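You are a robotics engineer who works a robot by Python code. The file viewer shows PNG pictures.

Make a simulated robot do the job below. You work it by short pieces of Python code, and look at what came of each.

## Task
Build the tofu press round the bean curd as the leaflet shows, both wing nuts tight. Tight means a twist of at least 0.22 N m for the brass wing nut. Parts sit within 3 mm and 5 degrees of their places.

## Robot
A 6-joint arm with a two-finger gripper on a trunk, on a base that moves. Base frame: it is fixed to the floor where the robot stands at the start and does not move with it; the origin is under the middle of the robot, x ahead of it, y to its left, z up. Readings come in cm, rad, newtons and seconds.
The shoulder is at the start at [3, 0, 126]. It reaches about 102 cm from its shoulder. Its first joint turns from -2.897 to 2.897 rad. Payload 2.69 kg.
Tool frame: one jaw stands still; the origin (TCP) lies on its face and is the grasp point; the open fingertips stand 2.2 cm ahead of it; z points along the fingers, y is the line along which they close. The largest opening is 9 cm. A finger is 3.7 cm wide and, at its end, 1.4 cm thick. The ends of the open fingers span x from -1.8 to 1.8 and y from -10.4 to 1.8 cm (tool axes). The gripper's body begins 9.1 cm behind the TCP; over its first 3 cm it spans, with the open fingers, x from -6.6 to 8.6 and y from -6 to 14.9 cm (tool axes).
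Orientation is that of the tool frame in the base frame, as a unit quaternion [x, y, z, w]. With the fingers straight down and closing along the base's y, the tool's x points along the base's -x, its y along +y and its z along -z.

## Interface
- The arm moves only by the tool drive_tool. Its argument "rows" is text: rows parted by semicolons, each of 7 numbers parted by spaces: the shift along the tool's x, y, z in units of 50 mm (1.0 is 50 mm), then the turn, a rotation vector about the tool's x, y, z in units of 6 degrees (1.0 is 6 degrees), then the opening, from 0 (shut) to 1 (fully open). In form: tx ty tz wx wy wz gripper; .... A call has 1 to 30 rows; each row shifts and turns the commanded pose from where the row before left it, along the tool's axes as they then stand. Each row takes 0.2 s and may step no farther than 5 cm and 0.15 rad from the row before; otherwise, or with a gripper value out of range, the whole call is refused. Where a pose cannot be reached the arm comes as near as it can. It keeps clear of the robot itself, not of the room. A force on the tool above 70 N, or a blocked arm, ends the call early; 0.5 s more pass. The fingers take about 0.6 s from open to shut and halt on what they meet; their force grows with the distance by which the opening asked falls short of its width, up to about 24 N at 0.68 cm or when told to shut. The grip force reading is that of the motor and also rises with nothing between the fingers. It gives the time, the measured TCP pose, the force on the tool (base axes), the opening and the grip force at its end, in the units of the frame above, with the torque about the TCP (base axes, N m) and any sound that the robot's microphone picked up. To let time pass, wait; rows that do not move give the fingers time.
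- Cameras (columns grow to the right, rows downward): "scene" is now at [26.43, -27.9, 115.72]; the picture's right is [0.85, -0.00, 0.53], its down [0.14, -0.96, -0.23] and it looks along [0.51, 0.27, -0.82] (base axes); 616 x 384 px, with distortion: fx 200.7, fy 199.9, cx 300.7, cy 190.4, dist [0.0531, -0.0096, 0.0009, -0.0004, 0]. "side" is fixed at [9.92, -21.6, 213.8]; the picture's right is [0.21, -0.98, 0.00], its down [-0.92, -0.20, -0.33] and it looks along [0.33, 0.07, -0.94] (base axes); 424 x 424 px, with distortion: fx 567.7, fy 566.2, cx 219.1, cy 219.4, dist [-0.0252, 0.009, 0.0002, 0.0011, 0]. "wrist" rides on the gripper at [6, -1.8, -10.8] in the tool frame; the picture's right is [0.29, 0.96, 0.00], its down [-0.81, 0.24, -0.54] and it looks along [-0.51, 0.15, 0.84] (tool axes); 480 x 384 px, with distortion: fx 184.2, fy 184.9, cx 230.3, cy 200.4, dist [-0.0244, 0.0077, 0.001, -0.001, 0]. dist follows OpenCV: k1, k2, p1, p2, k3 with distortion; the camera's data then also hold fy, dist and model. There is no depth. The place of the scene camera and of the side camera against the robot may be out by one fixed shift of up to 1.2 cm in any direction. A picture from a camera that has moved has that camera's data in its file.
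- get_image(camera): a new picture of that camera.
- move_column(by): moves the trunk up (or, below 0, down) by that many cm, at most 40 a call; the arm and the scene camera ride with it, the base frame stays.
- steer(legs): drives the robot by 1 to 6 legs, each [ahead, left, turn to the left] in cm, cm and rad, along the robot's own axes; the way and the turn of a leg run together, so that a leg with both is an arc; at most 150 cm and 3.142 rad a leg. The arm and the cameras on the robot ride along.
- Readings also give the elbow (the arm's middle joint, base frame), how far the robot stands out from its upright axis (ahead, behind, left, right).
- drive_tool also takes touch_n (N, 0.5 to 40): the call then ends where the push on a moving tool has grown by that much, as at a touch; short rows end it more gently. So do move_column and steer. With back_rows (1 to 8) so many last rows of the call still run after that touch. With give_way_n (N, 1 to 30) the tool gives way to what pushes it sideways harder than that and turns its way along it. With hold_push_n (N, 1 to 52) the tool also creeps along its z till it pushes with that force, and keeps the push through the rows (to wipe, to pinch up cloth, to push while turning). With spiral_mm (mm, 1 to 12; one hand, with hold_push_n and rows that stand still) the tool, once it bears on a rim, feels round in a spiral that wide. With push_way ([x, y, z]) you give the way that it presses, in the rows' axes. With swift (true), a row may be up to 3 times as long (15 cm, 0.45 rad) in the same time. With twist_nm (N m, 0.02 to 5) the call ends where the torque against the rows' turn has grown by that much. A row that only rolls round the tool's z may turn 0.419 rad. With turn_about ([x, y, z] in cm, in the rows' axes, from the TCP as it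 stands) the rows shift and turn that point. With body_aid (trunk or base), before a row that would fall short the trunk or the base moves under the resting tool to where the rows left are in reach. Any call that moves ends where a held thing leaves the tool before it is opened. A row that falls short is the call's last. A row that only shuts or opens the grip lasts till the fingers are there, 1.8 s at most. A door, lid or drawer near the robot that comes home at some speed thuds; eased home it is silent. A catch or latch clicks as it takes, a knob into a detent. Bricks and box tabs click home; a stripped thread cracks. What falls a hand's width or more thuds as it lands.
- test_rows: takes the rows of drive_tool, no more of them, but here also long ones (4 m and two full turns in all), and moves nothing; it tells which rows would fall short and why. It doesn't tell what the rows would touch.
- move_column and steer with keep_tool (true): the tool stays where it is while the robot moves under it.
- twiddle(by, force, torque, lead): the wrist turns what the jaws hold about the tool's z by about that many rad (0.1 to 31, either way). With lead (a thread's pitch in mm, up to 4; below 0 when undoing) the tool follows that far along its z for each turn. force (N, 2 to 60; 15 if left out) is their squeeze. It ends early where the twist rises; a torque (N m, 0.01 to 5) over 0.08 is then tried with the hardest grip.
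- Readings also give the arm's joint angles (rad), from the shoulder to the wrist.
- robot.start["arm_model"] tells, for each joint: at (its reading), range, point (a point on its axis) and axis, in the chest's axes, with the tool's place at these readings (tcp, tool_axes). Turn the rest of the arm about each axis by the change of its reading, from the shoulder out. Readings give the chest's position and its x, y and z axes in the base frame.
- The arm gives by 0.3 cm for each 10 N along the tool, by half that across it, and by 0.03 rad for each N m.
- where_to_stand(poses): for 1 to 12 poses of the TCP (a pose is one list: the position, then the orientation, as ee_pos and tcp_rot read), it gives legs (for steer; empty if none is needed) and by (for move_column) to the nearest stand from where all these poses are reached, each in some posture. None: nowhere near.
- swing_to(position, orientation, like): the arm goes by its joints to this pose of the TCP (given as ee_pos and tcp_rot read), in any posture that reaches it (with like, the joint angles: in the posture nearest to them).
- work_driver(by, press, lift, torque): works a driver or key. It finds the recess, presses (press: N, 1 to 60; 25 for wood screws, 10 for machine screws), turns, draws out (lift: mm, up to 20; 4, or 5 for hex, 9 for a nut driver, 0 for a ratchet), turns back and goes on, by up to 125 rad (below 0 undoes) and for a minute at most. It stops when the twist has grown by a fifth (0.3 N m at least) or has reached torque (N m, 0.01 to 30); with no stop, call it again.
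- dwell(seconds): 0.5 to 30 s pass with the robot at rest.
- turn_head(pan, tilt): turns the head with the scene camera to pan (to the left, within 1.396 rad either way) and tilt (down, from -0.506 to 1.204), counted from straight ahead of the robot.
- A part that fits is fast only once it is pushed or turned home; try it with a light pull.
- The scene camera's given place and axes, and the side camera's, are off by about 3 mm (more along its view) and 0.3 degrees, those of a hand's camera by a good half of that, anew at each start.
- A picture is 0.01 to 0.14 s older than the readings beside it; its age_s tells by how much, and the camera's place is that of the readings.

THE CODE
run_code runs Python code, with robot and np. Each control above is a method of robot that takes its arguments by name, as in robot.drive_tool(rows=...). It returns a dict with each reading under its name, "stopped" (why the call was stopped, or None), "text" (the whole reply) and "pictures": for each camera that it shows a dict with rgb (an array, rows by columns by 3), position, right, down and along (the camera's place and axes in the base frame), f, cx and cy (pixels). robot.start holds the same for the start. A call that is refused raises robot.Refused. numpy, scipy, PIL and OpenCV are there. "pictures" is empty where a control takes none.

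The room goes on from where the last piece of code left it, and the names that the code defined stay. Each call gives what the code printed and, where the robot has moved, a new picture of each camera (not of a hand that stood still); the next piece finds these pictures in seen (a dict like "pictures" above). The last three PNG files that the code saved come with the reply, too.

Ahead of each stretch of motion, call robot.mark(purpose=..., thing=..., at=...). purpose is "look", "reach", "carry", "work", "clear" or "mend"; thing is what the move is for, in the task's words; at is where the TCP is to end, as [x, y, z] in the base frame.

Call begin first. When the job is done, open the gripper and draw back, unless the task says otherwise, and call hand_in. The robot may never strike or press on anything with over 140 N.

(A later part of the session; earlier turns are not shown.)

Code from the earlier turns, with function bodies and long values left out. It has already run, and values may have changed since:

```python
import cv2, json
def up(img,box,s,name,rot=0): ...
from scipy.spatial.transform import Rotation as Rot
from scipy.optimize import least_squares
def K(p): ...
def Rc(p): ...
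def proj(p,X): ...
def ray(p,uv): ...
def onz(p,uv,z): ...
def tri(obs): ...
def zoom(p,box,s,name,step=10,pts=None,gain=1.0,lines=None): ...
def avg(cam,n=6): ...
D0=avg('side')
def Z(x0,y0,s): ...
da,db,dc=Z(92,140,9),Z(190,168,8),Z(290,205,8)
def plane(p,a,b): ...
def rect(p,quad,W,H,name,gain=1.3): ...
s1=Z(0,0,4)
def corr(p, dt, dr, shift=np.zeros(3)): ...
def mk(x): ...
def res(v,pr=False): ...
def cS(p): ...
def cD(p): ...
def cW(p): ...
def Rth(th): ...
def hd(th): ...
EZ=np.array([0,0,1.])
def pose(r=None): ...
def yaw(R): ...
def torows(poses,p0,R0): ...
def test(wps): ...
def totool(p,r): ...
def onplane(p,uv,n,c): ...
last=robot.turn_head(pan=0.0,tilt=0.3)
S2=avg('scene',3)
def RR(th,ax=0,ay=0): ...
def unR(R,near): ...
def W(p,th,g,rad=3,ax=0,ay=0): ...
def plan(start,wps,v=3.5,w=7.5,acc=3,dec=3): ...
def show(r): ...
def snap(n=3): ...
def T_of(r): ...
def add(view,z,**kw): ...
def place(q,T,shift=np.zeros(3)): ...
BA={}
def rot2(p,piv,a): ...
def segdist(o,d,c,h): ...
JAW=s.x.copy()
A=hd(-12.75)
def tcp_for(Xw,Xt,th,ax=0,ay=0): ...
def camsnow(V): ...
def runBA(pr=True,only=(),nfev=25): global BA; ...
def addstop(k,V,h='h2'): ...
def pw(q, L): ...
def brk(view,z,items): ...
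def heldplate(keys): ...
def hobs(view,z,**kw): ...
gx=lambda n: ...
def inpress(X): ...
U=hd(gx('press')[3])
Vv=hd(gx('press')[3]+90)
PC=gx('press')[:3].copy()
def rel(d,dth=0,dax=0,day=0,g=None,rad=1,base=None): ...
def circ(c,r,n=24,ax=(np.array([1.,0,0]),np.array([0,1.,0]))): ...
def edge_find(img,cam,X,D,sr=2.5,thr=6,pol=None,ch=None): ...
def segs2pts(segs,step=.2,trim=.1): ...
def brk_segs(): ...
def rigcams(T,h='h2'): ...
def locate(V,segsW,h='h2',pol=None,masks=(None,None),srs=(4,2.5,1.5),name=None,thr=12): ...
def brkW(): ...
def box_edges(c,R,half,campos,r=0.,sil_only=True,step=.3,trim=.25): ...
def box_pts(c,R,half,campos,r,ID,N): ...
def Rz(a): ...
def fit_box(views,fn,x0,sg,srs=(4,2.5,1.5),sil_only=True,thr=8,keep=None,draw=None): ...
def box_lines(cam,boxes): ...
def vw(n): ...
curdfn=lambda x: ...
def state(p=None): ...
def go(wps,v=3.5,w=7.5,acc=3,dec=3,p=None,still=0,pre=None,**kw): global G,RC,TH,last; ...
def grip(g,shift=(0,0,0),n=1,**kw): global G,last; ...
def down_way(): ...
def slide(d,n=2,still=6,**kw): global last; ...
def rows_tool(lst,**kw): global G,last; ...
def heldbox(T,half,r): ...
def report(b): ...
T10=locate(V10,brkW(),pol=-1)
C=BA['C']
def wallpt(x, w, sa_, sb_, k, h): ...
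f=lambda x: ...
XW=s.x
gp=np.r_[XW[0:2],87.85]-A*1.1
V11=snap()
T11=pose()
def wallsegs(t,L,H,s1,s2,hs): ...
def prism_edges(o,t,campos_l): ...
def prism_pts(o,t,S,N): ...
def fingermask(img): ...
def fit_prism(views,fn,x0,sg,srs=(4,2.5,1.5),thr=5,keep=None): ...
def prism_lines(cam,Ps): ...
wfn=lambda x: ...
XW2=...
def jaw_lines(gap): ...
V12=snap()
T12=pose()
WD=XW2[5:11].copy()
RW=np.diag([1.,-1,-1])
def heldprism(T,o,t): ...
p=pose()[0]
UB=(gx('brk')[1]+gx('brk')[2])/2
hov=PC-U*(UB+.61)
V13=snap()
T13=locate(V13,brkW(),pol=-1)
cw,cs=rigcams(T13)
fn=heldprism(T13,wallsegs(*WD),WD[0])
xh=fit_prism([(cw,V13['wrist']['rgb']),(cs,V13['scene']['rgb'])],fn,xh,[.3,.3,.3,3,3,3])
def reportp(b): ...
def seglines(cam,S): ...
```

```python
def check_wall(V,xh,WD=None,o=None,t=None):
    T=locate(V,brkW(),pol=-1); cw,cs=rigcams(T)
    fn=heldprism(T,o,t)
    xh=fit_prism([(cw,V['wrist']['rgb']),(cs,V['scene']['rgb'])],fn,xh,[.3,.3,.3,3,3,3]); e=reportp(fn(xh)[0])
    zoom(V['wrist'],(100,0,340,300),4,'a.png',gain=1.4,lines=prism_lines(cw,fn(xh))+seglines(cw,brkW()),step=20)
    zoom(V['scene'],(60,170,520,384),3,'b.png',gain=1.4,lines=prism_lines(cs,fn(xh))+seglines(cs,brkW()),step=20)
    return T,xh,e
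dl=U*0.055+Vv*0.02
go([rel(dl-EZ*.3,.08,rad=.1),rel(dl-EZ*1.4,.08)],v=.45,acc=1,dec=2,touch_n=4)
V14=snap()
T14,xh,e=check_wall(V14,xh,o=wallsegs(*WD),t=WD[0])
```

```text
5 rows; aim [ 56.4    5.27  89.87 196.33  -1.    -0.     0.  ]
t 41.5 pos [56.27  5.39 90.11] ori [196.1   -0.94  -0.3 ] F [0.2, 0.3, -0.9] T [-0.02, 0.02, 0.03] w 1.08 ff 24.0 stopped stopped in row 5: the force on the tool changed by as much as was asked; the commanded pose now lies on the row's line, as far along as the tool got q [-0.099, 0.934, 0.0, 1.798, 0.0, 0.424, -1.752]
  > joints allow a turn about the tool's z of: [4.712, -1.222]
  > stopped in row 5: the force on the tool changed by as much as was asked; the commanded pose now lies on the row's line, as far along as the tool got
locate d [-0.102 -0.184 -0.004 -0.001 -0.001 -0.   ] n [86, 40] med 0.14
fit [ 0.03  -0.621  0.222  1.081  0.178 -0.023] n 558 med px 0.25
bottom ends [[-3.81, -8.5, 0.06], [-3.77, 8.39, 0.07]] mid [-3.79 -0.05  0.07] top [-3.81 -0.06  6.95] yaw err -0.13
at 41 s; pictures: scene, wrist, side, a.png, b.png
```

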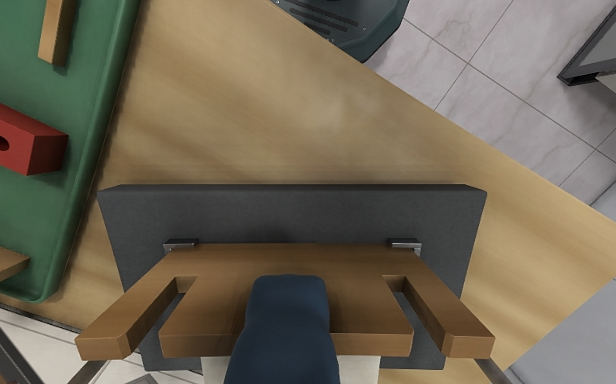

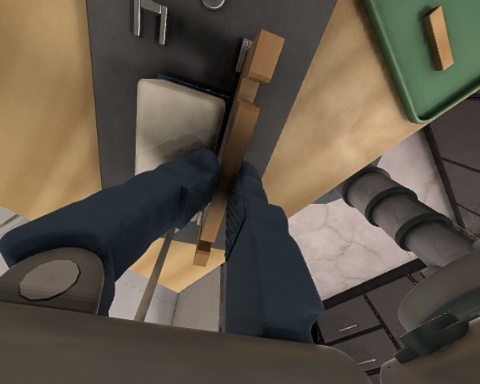

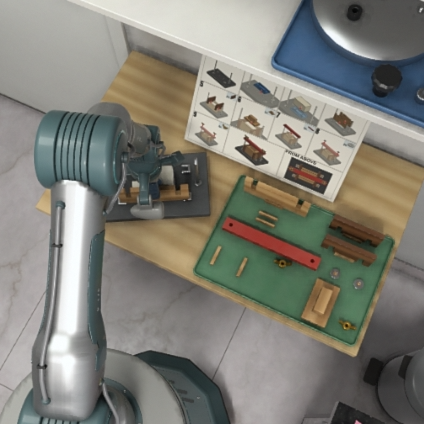

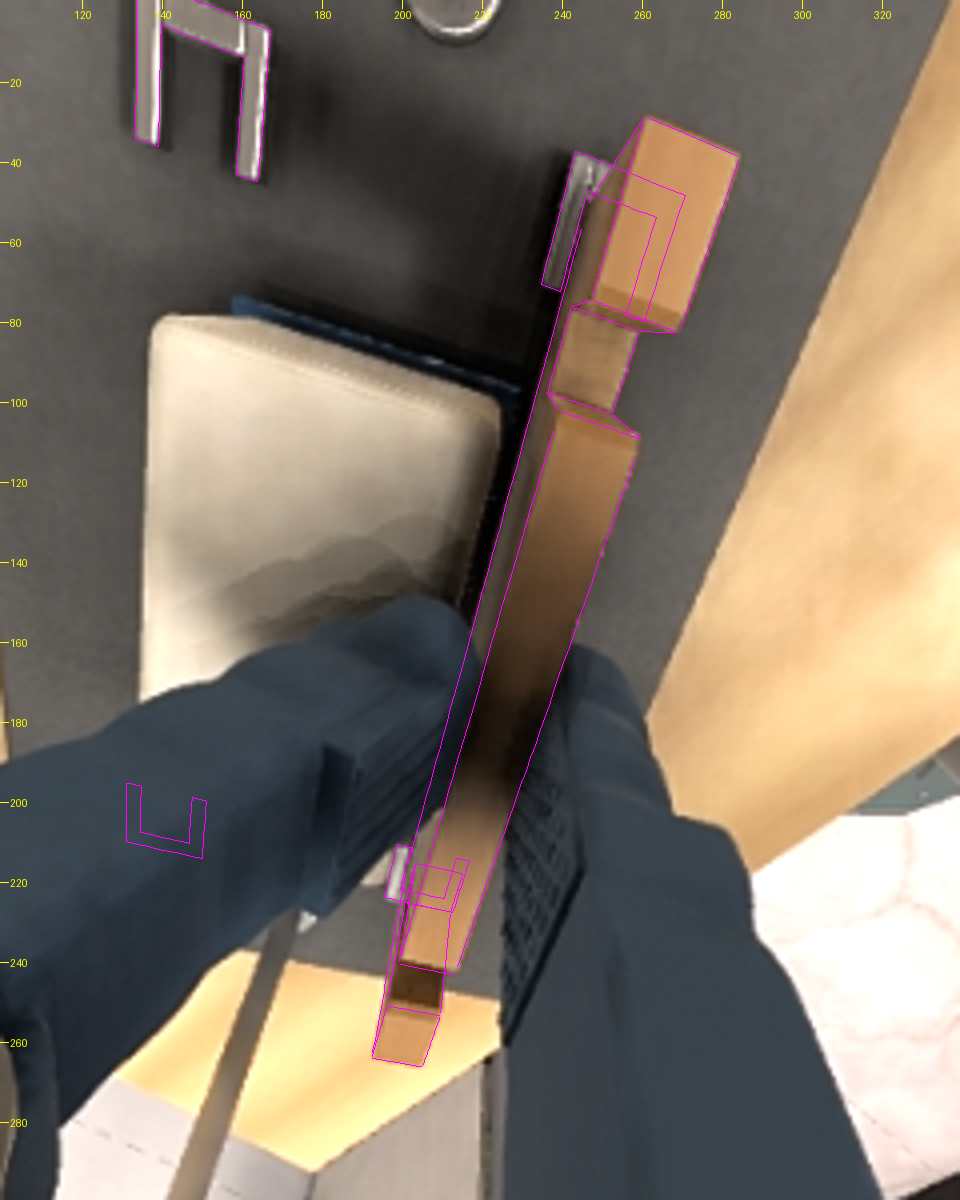

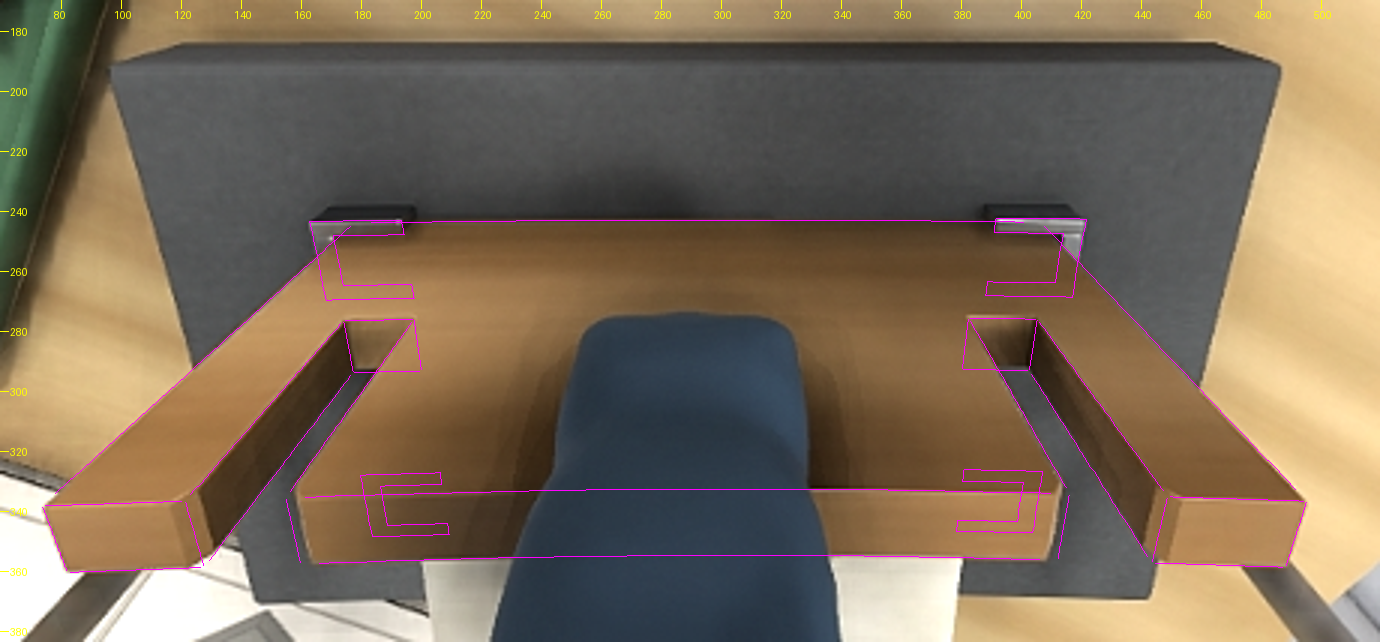

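```python
gp=np.r_[XW2[2:4],87.8]-A*1.1
robot.mark(purpose="clear",thing="first long wall",at=[55.9,5.1,93.5])
grip(1.8)
robot.mark(purpose="reach",thing="second long wall",at=[float(x) for x in gp])
p=T14[0]
go([W(p-U*.3+EZ*.7,196.3,2.0,.3,ax=-1),W(p-U*.35+EZ*4,196.3,2.2,1.5,ax=-1),W([53,-4,94],186,2.4,6),W(gp+EZ*5,167.25,2.4,3),W(gp,167.25,2.4)],p=p,v=3.3,acc=4)
V15=snap()
T15=pose(); cw,cs=rigcams(T15)
fn=heldprism(T15,wallsegs(*WD),WD[0])
x0=T15[1].T@(np.r_[XW2[2:4],XW2[11]+XW2[7]]-T15[0])
xh=fit_prism([(cw,V15['wrist']['rgb']),(cs,V15['scene']['rgb'])],fn,[*x0,0,0,0],[.3,.3,.3,3,3,3])
zoom(V15['wrist'],(100,0,340,300),4,'a.png',gain=1.4,lines=prism_lines(cw,fn(xh)),step=20)
```

```text
t 42.2 pos [56.28  5.39 90.08] ori [196.1   -1.03  -0.23] F [0.0, 1.2, -0.6] T [-0.02, -0.03, -0.03] w 1.8 ff 0.1 stopped None q [-0.099, 0.935, 0.0, 1.796, 0.0, 0.426, -1.752]
  > mean force: [-0.36, 0.26, -0.08]
  > joints allow a turn about the tool's z of: [4.712, -1.222]
15 rows; aim [ 62.35 -23.73  87.8  167.25   0.     0.     2.4 ]
t 46.2 pos [ 62.34 -23.53  87.71] ori [167.34   0.14  -0.18] F [0.2, -0.4, -0.2] T [0.01, 0.02, 0.01] w 2.41 ff 0.1 stopped None q [0.38, 1.124, 0.0, 1.393, 0.007, 0.62, -1.735]
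  > joints allow a turn about the tool's z of: [4.712, -1.222]
fit [ 0.042 -1.123  0.269 -0.009  0.098 -0.15 ] n 612 med px 0.26
at 46 s; pictures: scene, wrist, side, a.png
```

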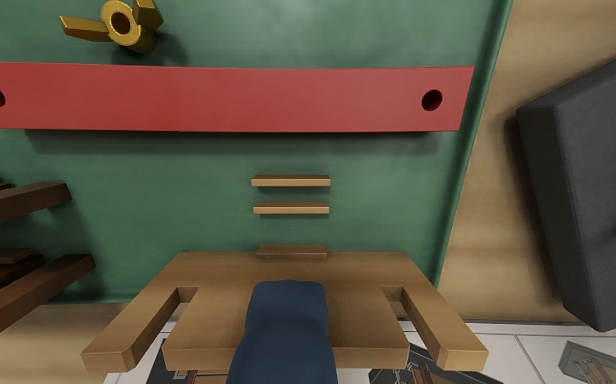

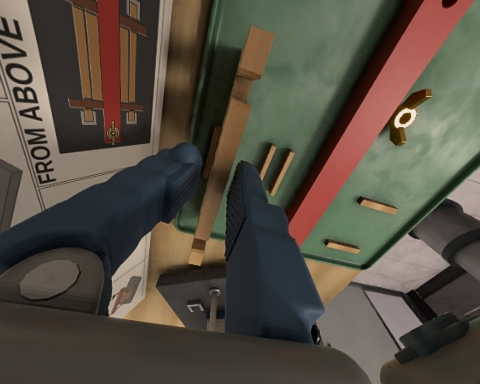

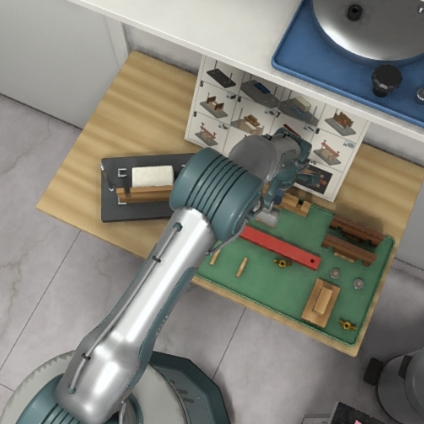

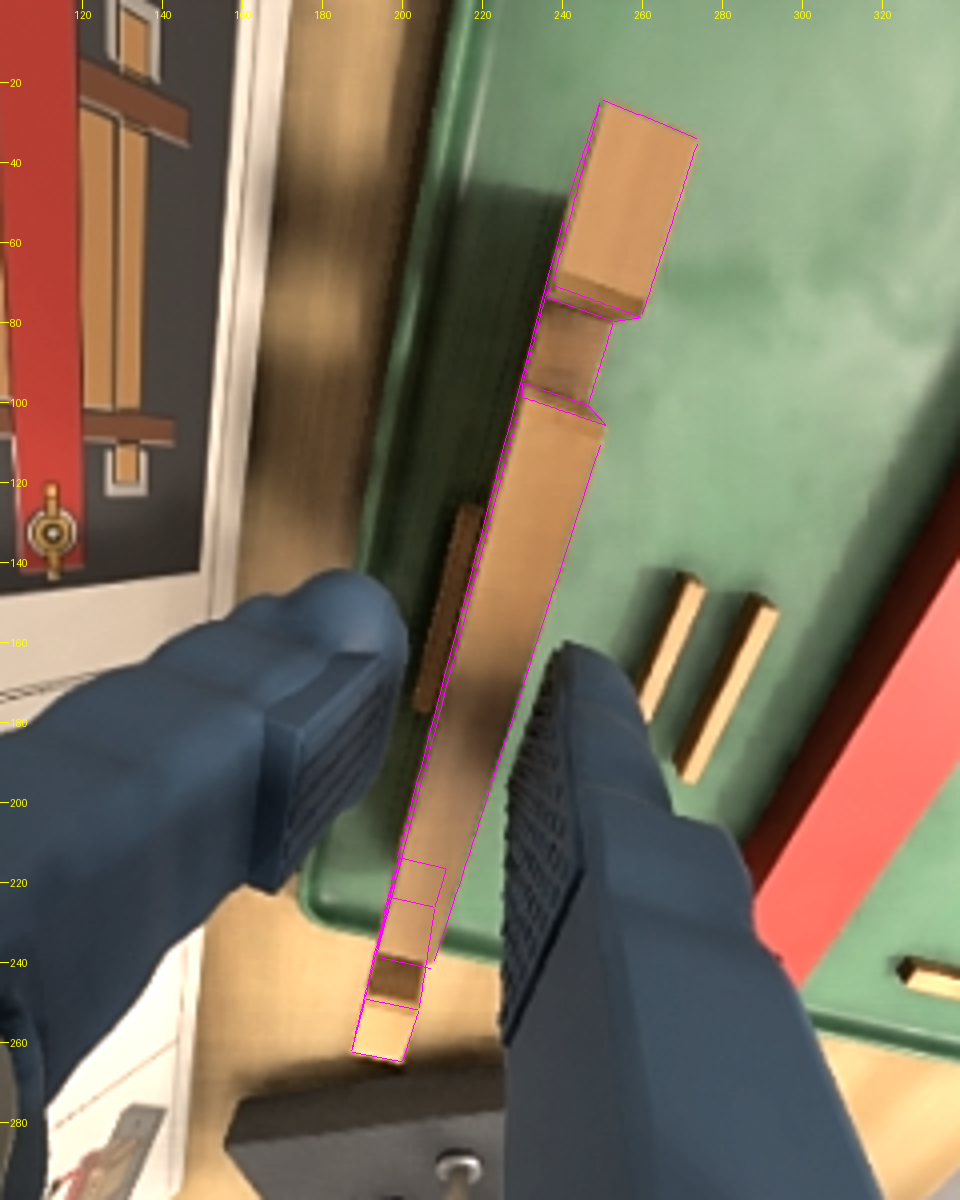

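```python
rows_tool([((0,-.3,.04),2.0),((0,-.19,0),1.6),((0,0,0),0)])
assert 1.0<last['grip_width']<1.25
p=pose()[0]
def at(u,v,z): q=PC+U*u+Vv*v; q[2]=z; return q
hov=at(UB+.61+.08,0,91.35)
robot.mark(purpose="carry",thing="second long wall",at=[*map(float,hov[:2]),90.05])
go([W(p+EZ*4.8,167.25,0,2.2),W([52,-14,97],112,0,6,ax=-1),W(at(-11,0,98.3),36,0,4,ax=-1),W(at(-3,0,98.3),16.25,0,2,ax=-1),W(at(UB+1.3,0,98.2),16.25,0,1.3,ax=-1),W(hov,16.25,0,ax=-1)],v=3.6,w=8.4,acc=2,dec=4)
V16=snap()
T16,xh,e=check_wall(V16,[.04,-.62,.23,1,0,0],o=wallsegs(*WD),t=WD[0])
```

```text
t 47.5 pos [ 62.94 -23.76  87.7 ] ori [167.34  -0.25  -0.05] F [-0.3, 0.8, -0.4] T [0.14, -0.04, -0.01] w 1.13 ff 23.7 stopped None q [0.377, 1.134, 0.0, 1.365, -0.002, 0.641, -1.724]
  > joints allow a turn about the tool's z of: [4.712, -1.222]
26 rows; aim [64.7   7.72 91.35 16.25 -1.    0.    0.  ]
t 53.7 pos [64.81  7.69 91.37] ori [16.42 -1.31 -0.02] F [-0.1, -0.6, -1.6] T [-0.01, -0.04, 0.0] w 1.08 ff 24.2 stopped None q [-0.124, 1.018, 0.0, 1.517, 0.007, 0.583, 1.4]
  > joints allow a turn about the tool's z of: [1.571, -4.363]
locate d [-0.075  0.038  0.118  0.001  0.     0.   ] n [71, 45] med 0.26
fit [ 0.133 -0.613  0.246  0.626 -0.049 -0.106] n 588 med px 0.27
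bottom ends [[3.93, 8.57, 1.42], [4.02, -8.32, 1.42]] mid [3.98 0.13 1.42] top [3.9  0.13 8.3 ] yaw err 0.32
at 54 s; pictures: scene, wrist, side, a.png, b.png
```

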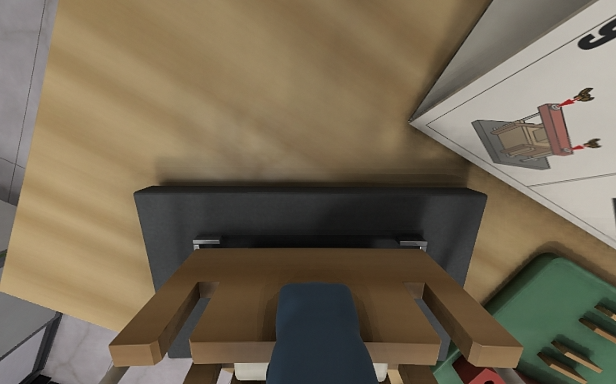

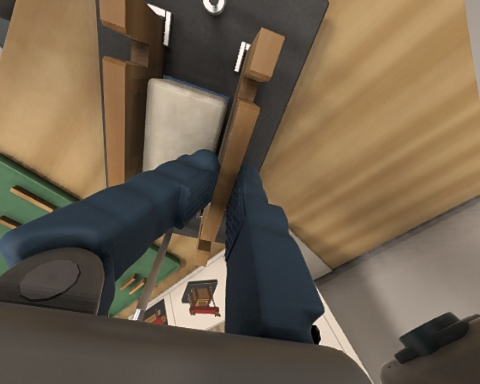

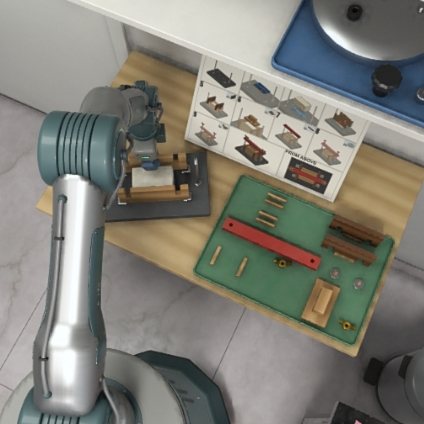

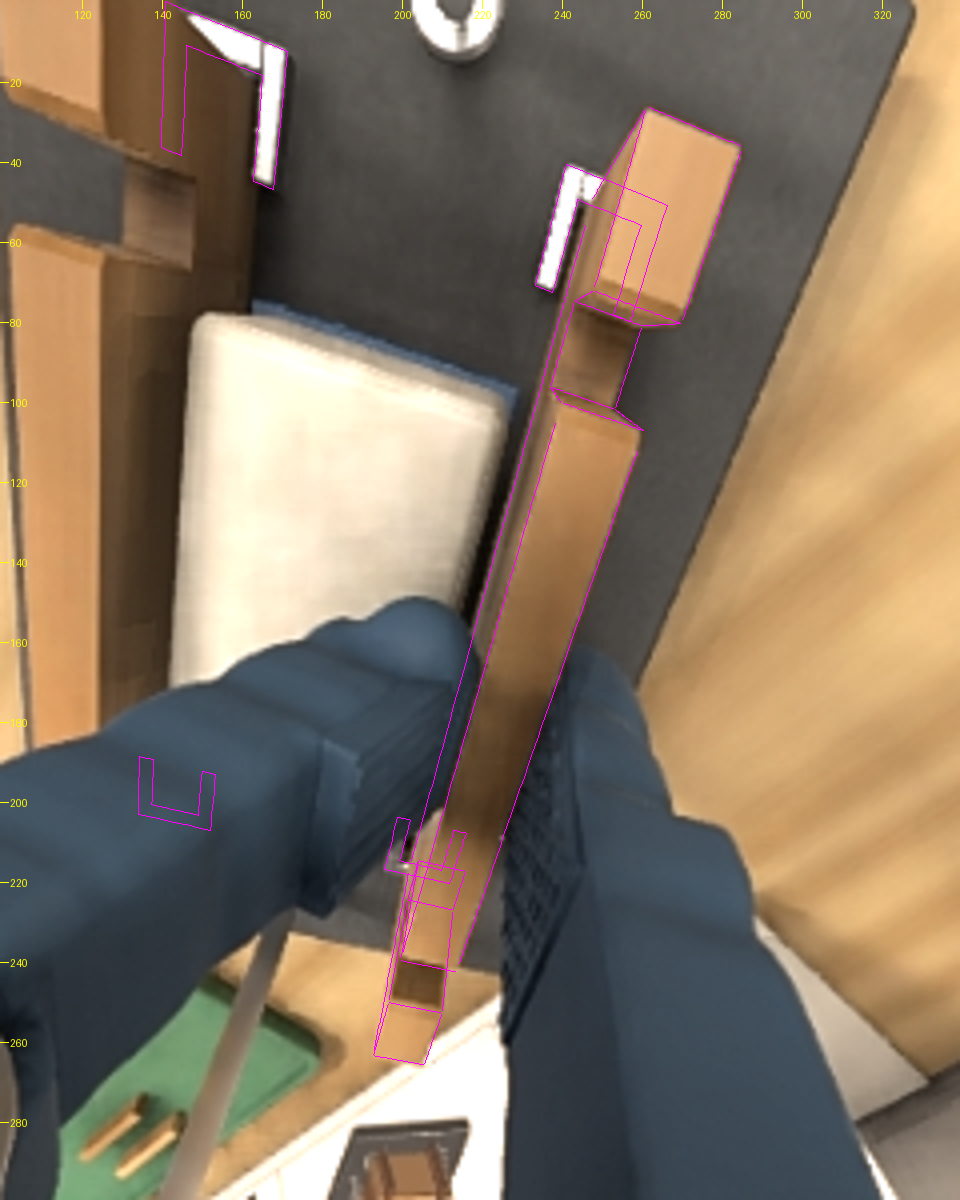

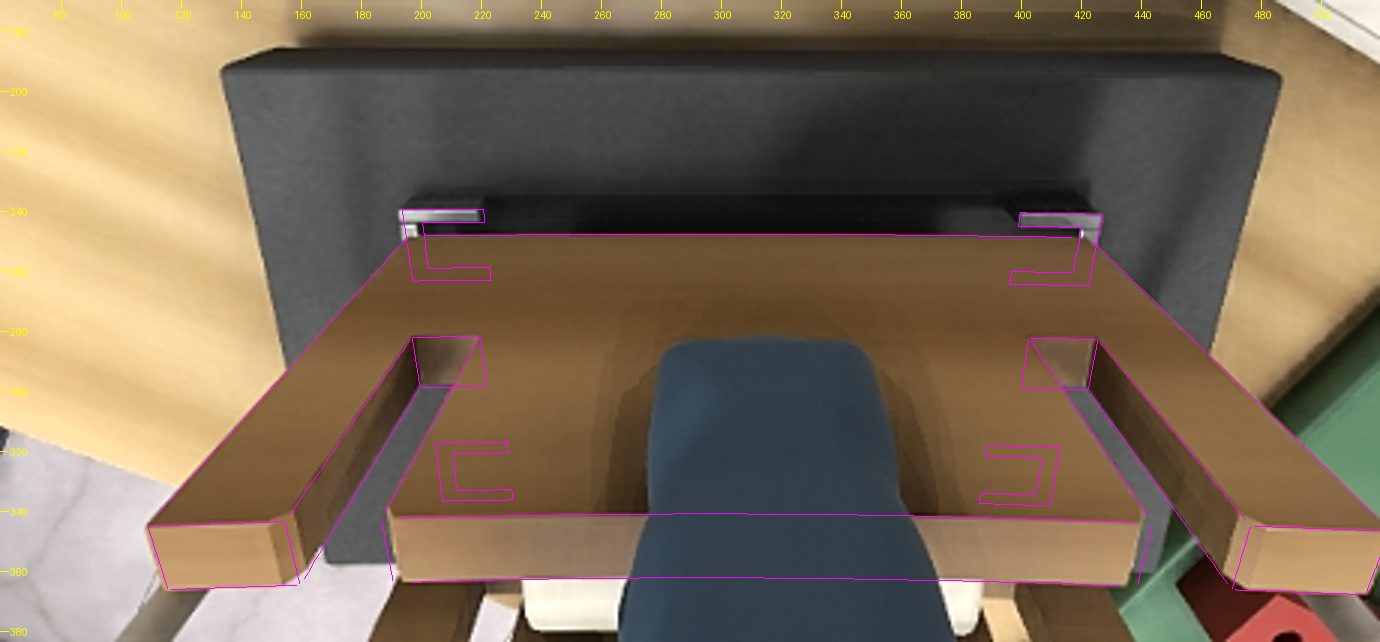

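```python
dl=-U*0.185-Vv*0.14
go([rel(dl-EZ*.35,-.3,rad=.1),rel(dl-EZ*1.6,-.3)],v=.45,acc=1,dec=2,touch_n=4)
V17=snap()
T17,xh,e=check_wall(V17,xh,o=wallsegs(*WD),t=WD[0])
```

```text
5 rows; aim [64.67  7.5  89.77 15.95 -1.    0.    0.  ]
t 54.9 pos [64.48  7.55 90.93] ori [15.85 -1.17  0.16] F [0.7, 0.9, -1.1] T [-0.02, -0.07, -0.03] w 1.13 ff 23.6 stopped stopped in row 3: the force on the tool changed by as much as was asked; the commanded pose now lies on the row's line, as far along as the tool got q [-0.12, 1.025, 0.0, 1.52, 0.005, 0.572, 1.408]
  > joints allow a turn about the tool's z of: [1.571, -4.363]
  > stopped in row 3: the force on the tool changed by as much as was asked; the commanded pose now lies on the row's line, as far along as the tool got
locate d [ 0.077 -0.093 -0.057 -0.    -0.002 -0.001] n [51, 52] med 0.24
fit [ 0.132 -0.615  0.244  0.691 -0.088 -0.063] n 569 med px 0.26
bottom ends [[3.77, 8.37, 0.81], [3.66, -8.52, 0.8]] mid [ 3.72 -0.08  0.81] top [ 3.65 -0.08  7.69] yaw err -0.37
at 55 s; pictures: scene, wrist, side, a.png, b.png
```

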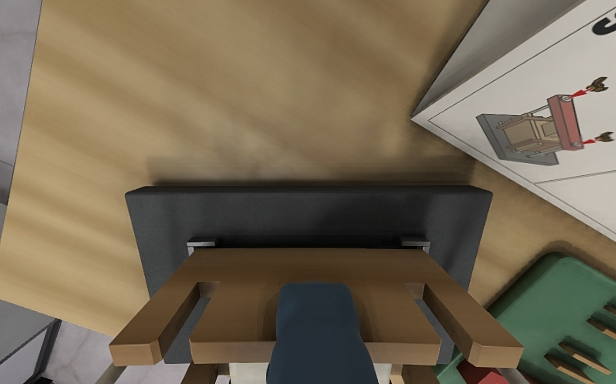

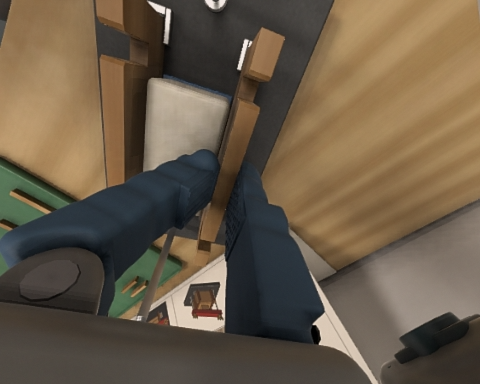

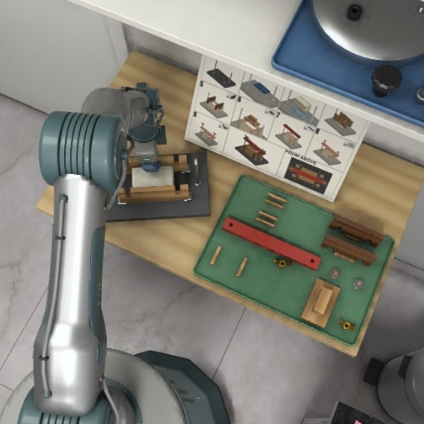

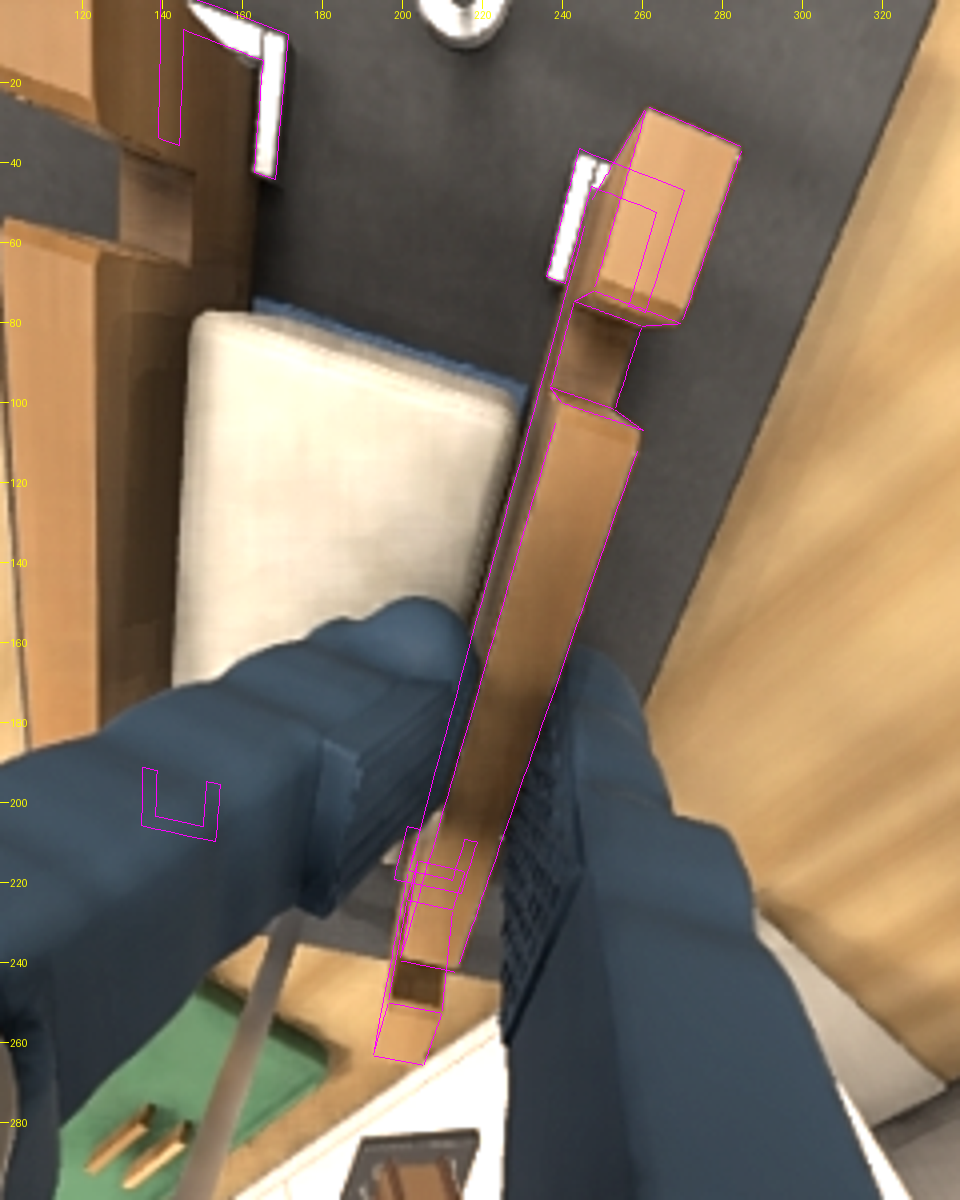

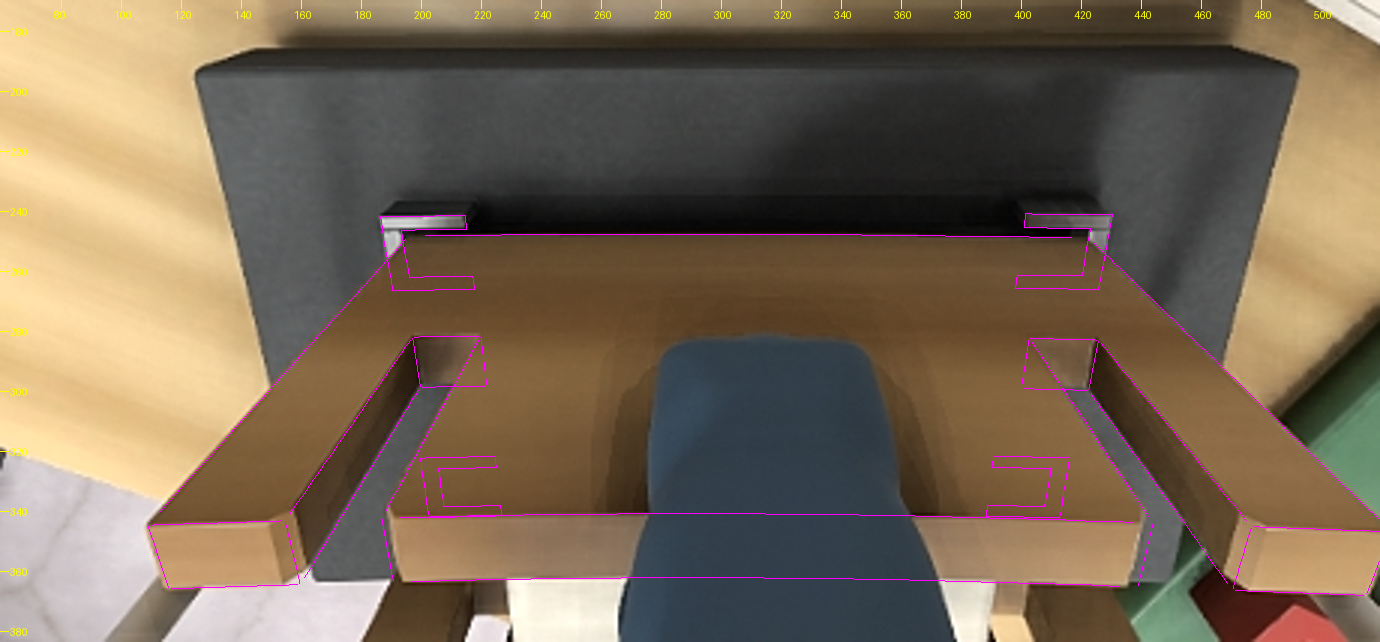

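```python
dl=U*0.075+Vv*0.06
go([rel(dl+EZ*.03,.25,rad=.01)],v=.45,acc=1,dec=1)
V18=snap()
T18,xh,e=check_wall(V18,xh,o=wallsegs(*WD),t=WD[0])
```

```text
1 rows; aim [64.54  7.63 90.96 16.2  -1.    0.    0.  ]
t 55.4 pos [64.55  7.57 91.  ] ori [15.94 -1.1   0.26] F [-0.6, 0.3, -1.7] T [-0.01, 0.0, 0.02] w 1.07 ff 23.9 stopped None q [-0.122, 1.025, 0.0, 1.515, 0.007, 0.578, 1.407]
  > joints allow a turn about the tool's z of: [1.571, -4.363]
locate d [ 0.136 -0.061 -0.05  -0.001 -0.002 -0.001] n [52, 46] med 0.27
fit [ 0.13  -0.615  0.243  0.725 -0.094 -0.063] n 571 med px 0.3
bottom ends [[3.88, 8.39, 0.89], [3.79, -8.51, 0.88]] mid [ 3.84 -0.06  0.89] top [ 3.79 -0.07  7.77] yaw err -0.3
at 55 s; pictures: scene, wrist, side, a.png, b.png
```

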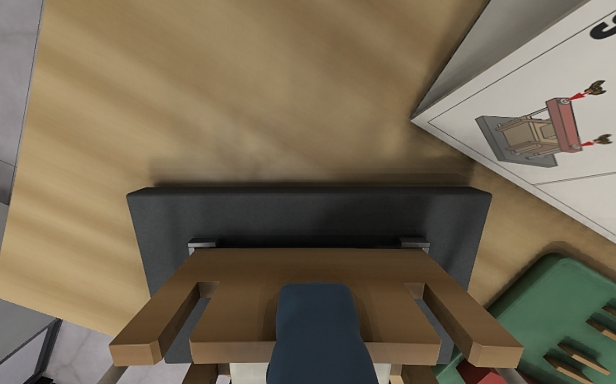

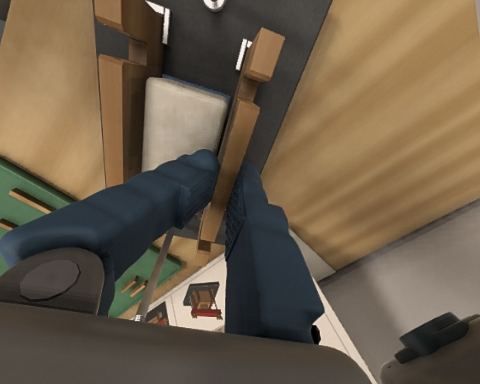

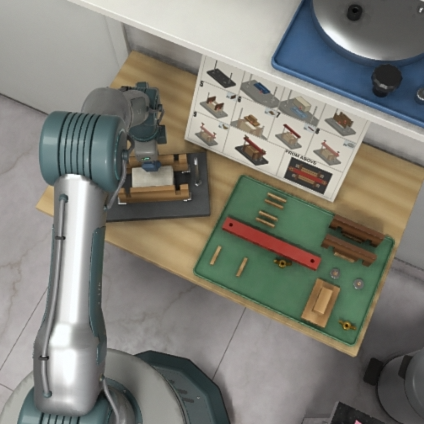

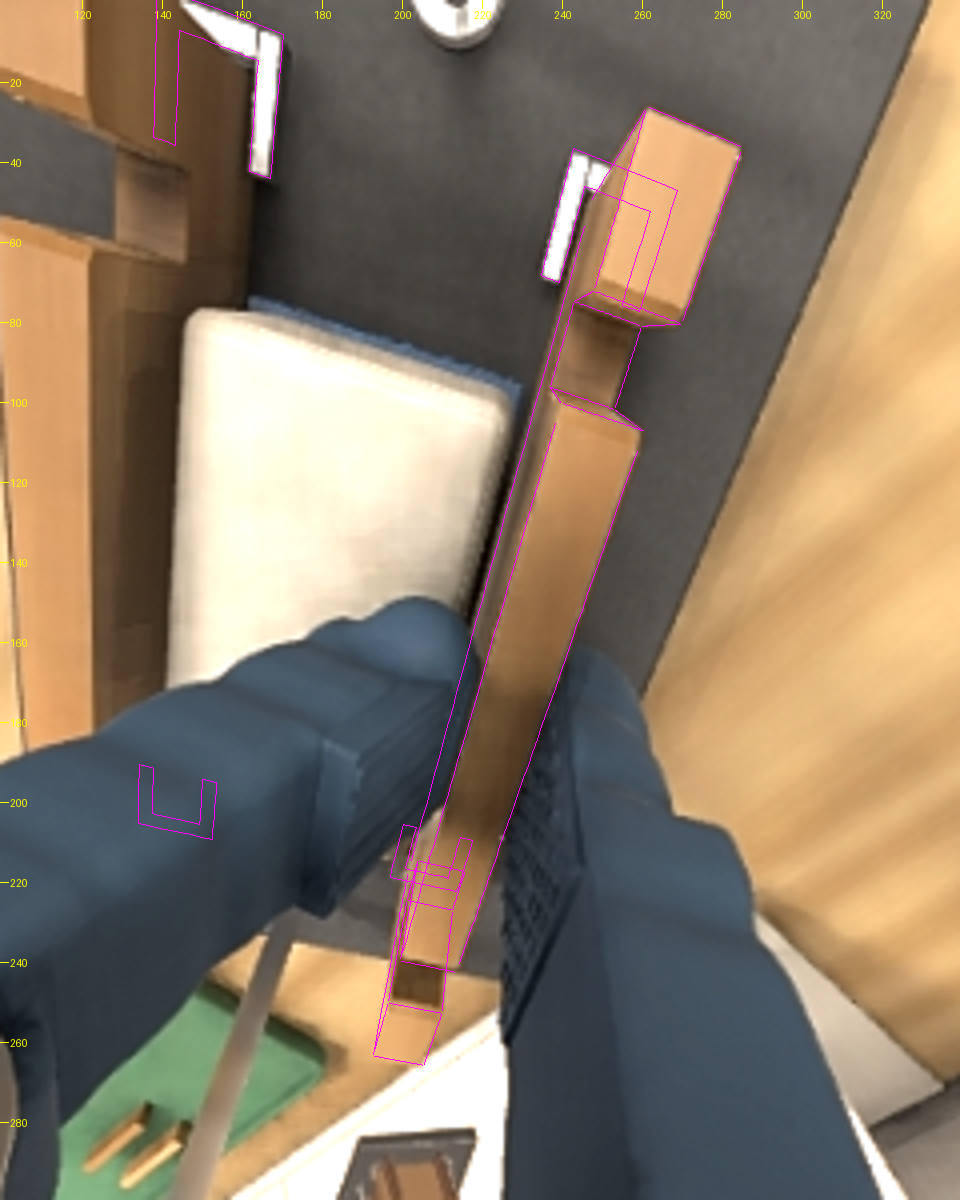

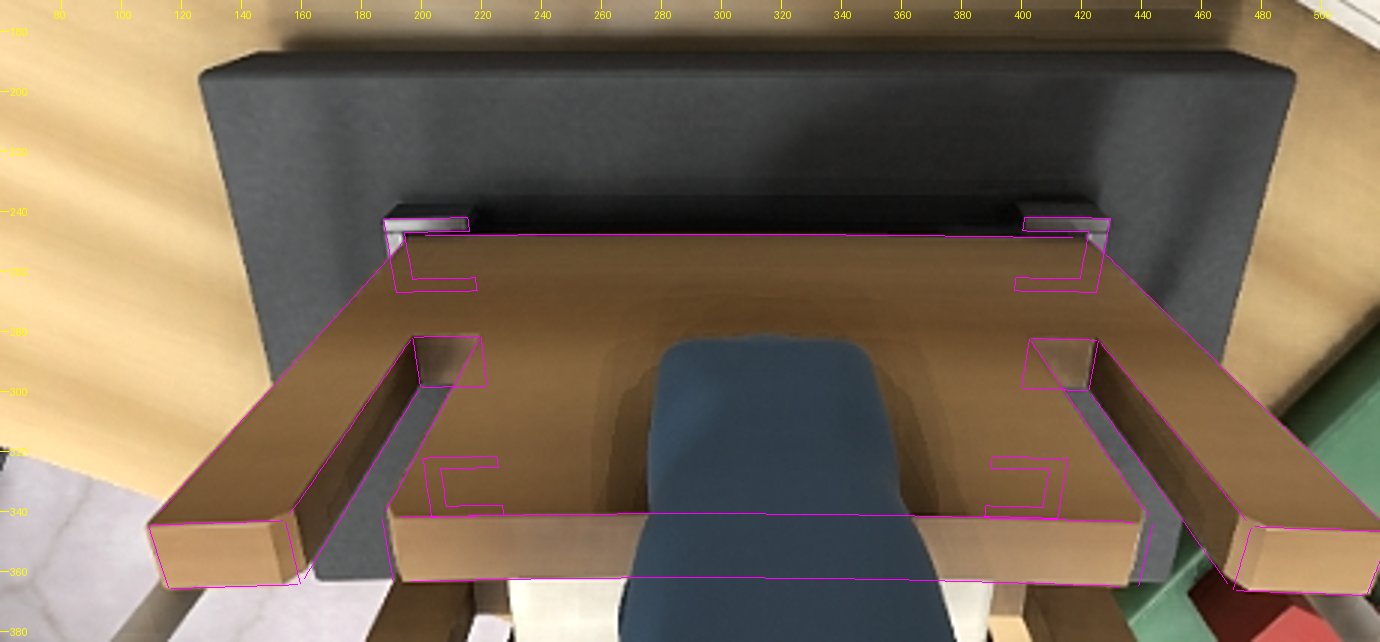

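```python
dl=-U*0.03+Vv*0.04
go([rel(dl-EZ*.15,.12,rad=.05),rel(dl-EZ*1.05,.12)],v=.35,acc=1,dec=2,touch_n=3.5)
V19=snap()
T19,xh,e=check_wall(V19,xh,o=wallsegs(*WD),t=WD[0])
```

```text
5 rows; aim [64.51  7.6  89.95 16.32 -1.    0.    0.  ]
t 57.0 pos [64.53  7.67 89.98] ori [15.94 -1.08  0.09] F [-0.5, 0.1, -1.0] T [0.0, 0.01, 0.0] w 1.14 ff 23.3 stopped stopped in row 5: the force on the tool changed by as much as was asked; the commanded pose now lies on the row's line, as far along as the tool got q [-0.124, 1.04, 0.0, 1.511, 0.007, 0.567, 1.41]
  > joints allow a turn about the tool's z of: [1.571, -4.363]
  > stopped in row 5: the force on the tool changed by as much as was asked; the commanded pose now lies on the row's line, as far along as the tool got
locate d [ 0.043 -0.097  0.121  0.004 -0.002 -0.003] n [47, 49] med 0.28
fit [ 0.127 -0.616  0.245  0.643 -0.059 -0.074] n 571 med px 0.26
bottom ends [[3.83, 8.5, 0.07], [3.71, -8.39, -0.0]] mid [3.77 0.05 0.04] top [3.7  0.02 6.92] yaw err -0.42
at 57 s; pictures: scene, wrist, side, a.png, b.png
```

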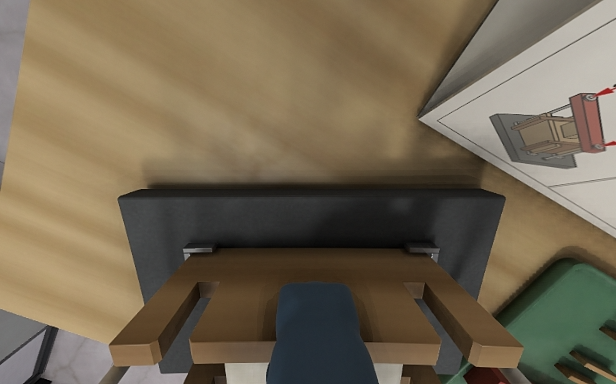

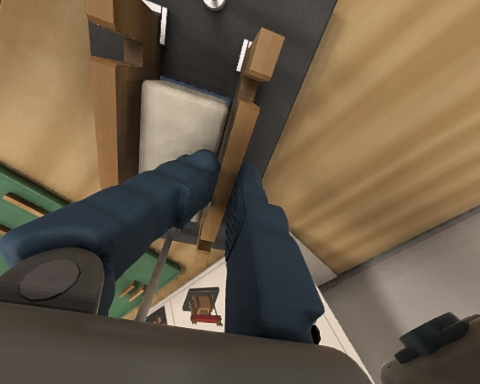

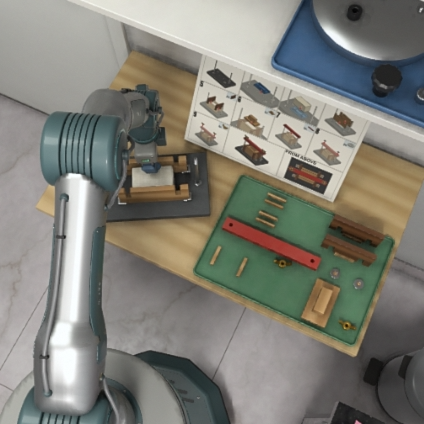

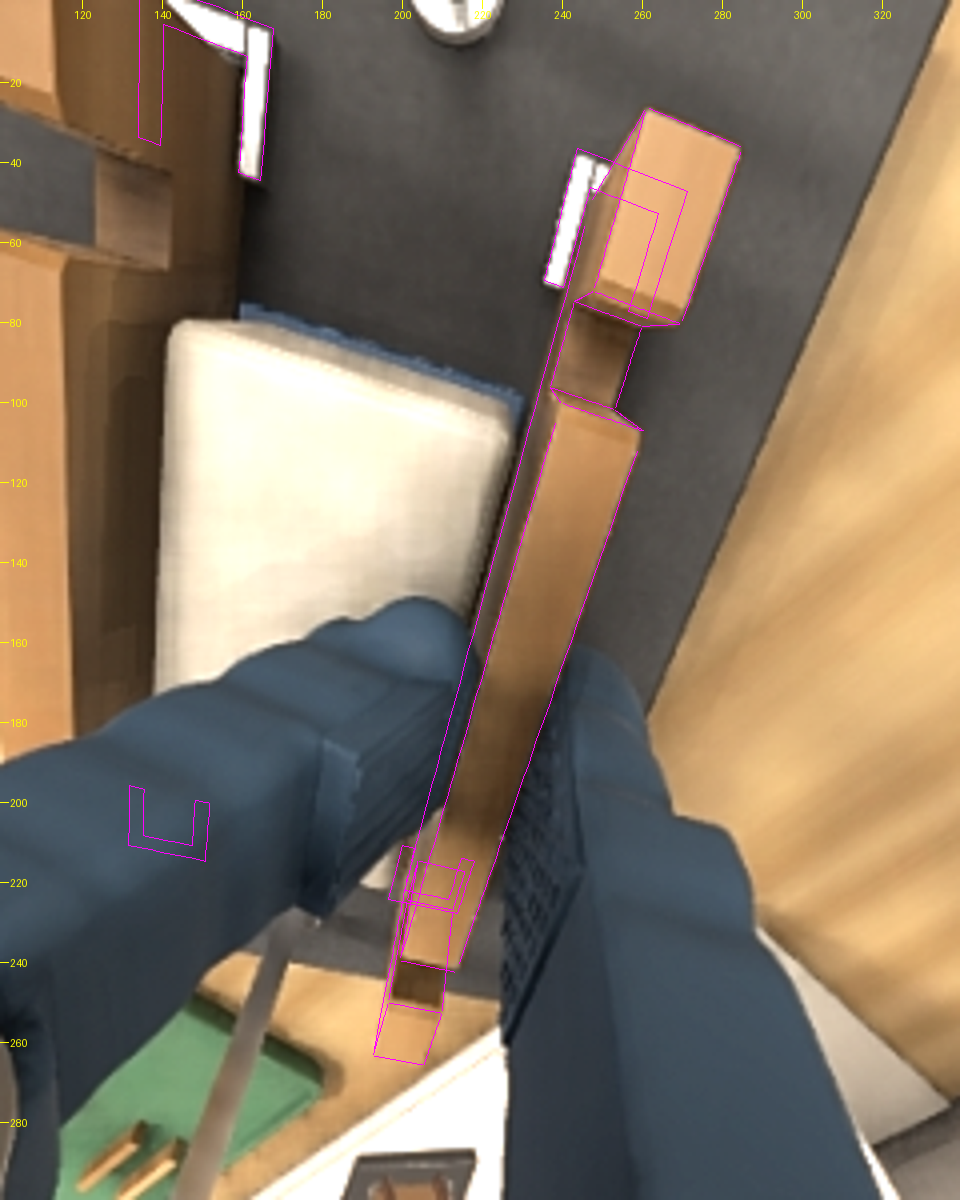

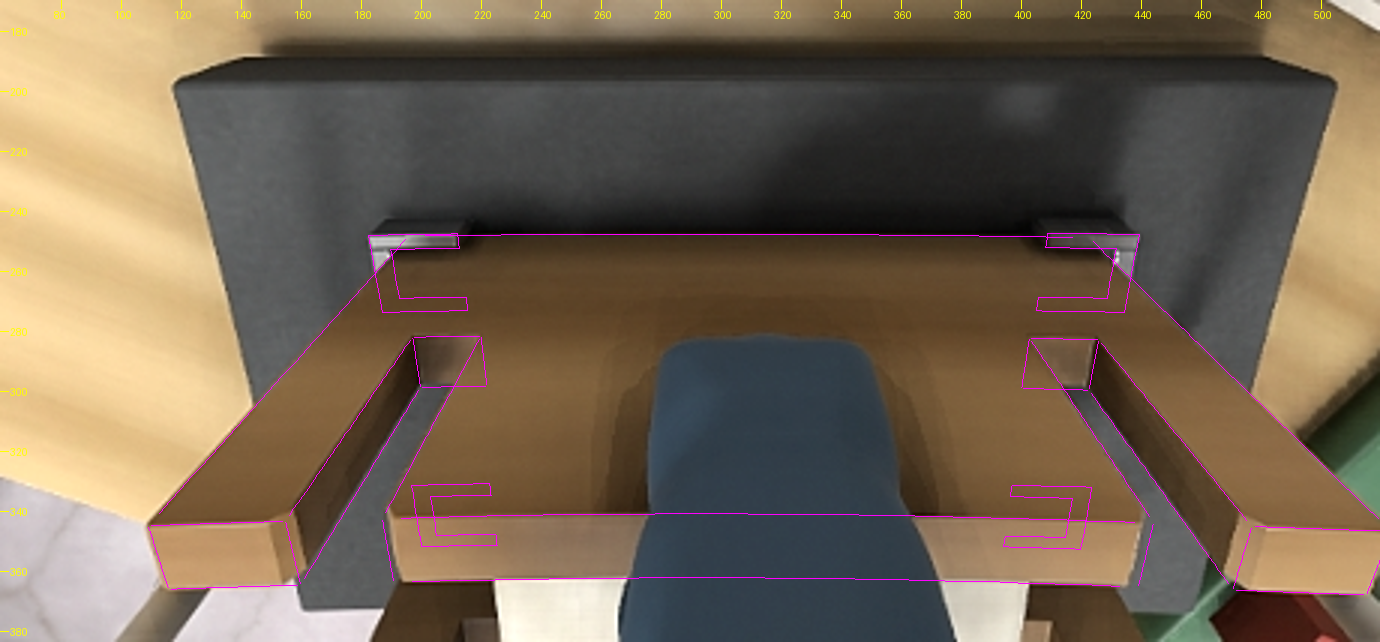

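```python
z2=Z(370,0,5)
ob=[('s2',z2,0,-1,1,'e','t',1010,795),('s2',z2,0,1,1,'e','t',1060,802),('s2',z2,0,-1,-1,'e','t',733,1232),('s2',z2,0,1,-1,'e','t',770,1243),('s2',z2,0,-1,1,'e','b',718,763),('s2',z2,0,-1,1,'o','b',692,818),('s2',z2,0,-1,1,'o','s',808,843),('s2',z2,0,-1,1,'i','s',787,885),('s2',z2,0,-1,-1,'e','b',522,1120),('s2',z2,1,-1,-1,'e','t',922,1276),('s2',z2,1,1,-1,'e','t',960,1283),('s2',z2,1,-1,1,'e','t',1217,843),
('d',dc,0,1,1,'e','t',300,232),('d',dc,0,1,-1,'e','t',697,403),('d',dc,0,-1,1,'e','b',248,330),('d',dc,0,-1,-1,'e','b',625,493),('d',dc,1,1,1,'e','t',370,78),('d',dc,1,1,-1,'e','t',757,243),('d',dc,1,-1,1,'e','b',312,180),('d',dc,1,-1,-1,'e','b',688,338),
('s1',s1,0,-1,1,'e','t',422,1297),('s1',s1,0,1,1,'e','t',463,1301),('s1',s1,0,-1,1,'e','b',278,1291),('s1',s1,1,-1,1,'e','t',563,1286),('s1',s1,1,1,1,'e','t',601,1288)]
f=lambda x:np.concatenate([proj(C[o[0]],wallpt(x,*o[2:7]))[0]-o[1](*o[7:]) for o in ob])
s=least_squares(f,[54,-44.5,59,-45.7,-12.7,1.2,12.5,7,3.1,4.5,3.5],loss='soft_l1',f_scale=.5); XE=s.x; print(np.round(XE,2),np.round(np.abs(s.fun).max(),1))
def endsegs(t,L,H,s1,s2,hs): return [(-L/2,0),(-L/2,H),(L/2,H),(L/2,0),(s2,0),(s2,hs),(s1,hs),(s1,0),(-s1,0),(-s1,hs),(-s2,hs),(-s2,0)]
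efn=lambda x:[(np.r_[x[2*i:2*i+2],x[11]],Rz(x[4]+90),endsegs(*x[5:11]),x[5]) for i in(0,1)]
XE=fit_prism([vw(n) for n in('s2','s1','s','w','1s')],efn,np.r_[XE,80.6],[.3,.3,.3,.3,1,.1,.2,.2,.1,.1,.2,.05],srs=(2,1.5))
zoom(S2,(460,140,616,265),7,'a.png',gain=1.8,lines=prism_lines(C['s2'],efn(XE)))
print('table back corners',onz(C['d'],[(133,51),(424,168)],80.3), 'A:',onz(C['d'],[(133,51),(424,168)],80.3)@A)
q=np.r_[XE[2:4],87.8]+A*1.1
print(test([(at(-4,0,95),16,2.4),([54,-10,96],0,2.4),(q+EZ*5,-12.75,2.4),(q,-12.75,2.4)]))
print(test([(at(-4,0,98),16,2.4),(at(0,-6.6,98),-73.8,2.4),(at(0,-6.6,90),-73.8,2.4)]))
zoom(D0,(100,150,260,260),1,'b.png'); zoom(V19['side'],(90,60,230,230),7,'b.png',gain=1.2)
zoom(V11['side'],(200,130,330,270),7,'c.png',gain=1.2)
```

```text
[ 53.54 -43.16  58.79 -44.38 -12.1    1.15  12.51   6.91   3.17   4.44   3.48] 2.9
fit [ 53.536 -43.2    58.788 -44.388 -12.612   1.216  12.579   6.952   3.156   4.456   3.541  80.585] n 1598 med px 0.13
table back corners [[ 99.49633561  23.13651047  80.3       ]
 [ 81.14056876 -60.05779251  80.3       ]] A: [91.93681834 92.39443139]
every row is in reach
every row is in reach
at 57 s; pictures: scene, wrist, side, a.png, b.png, c.png
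```

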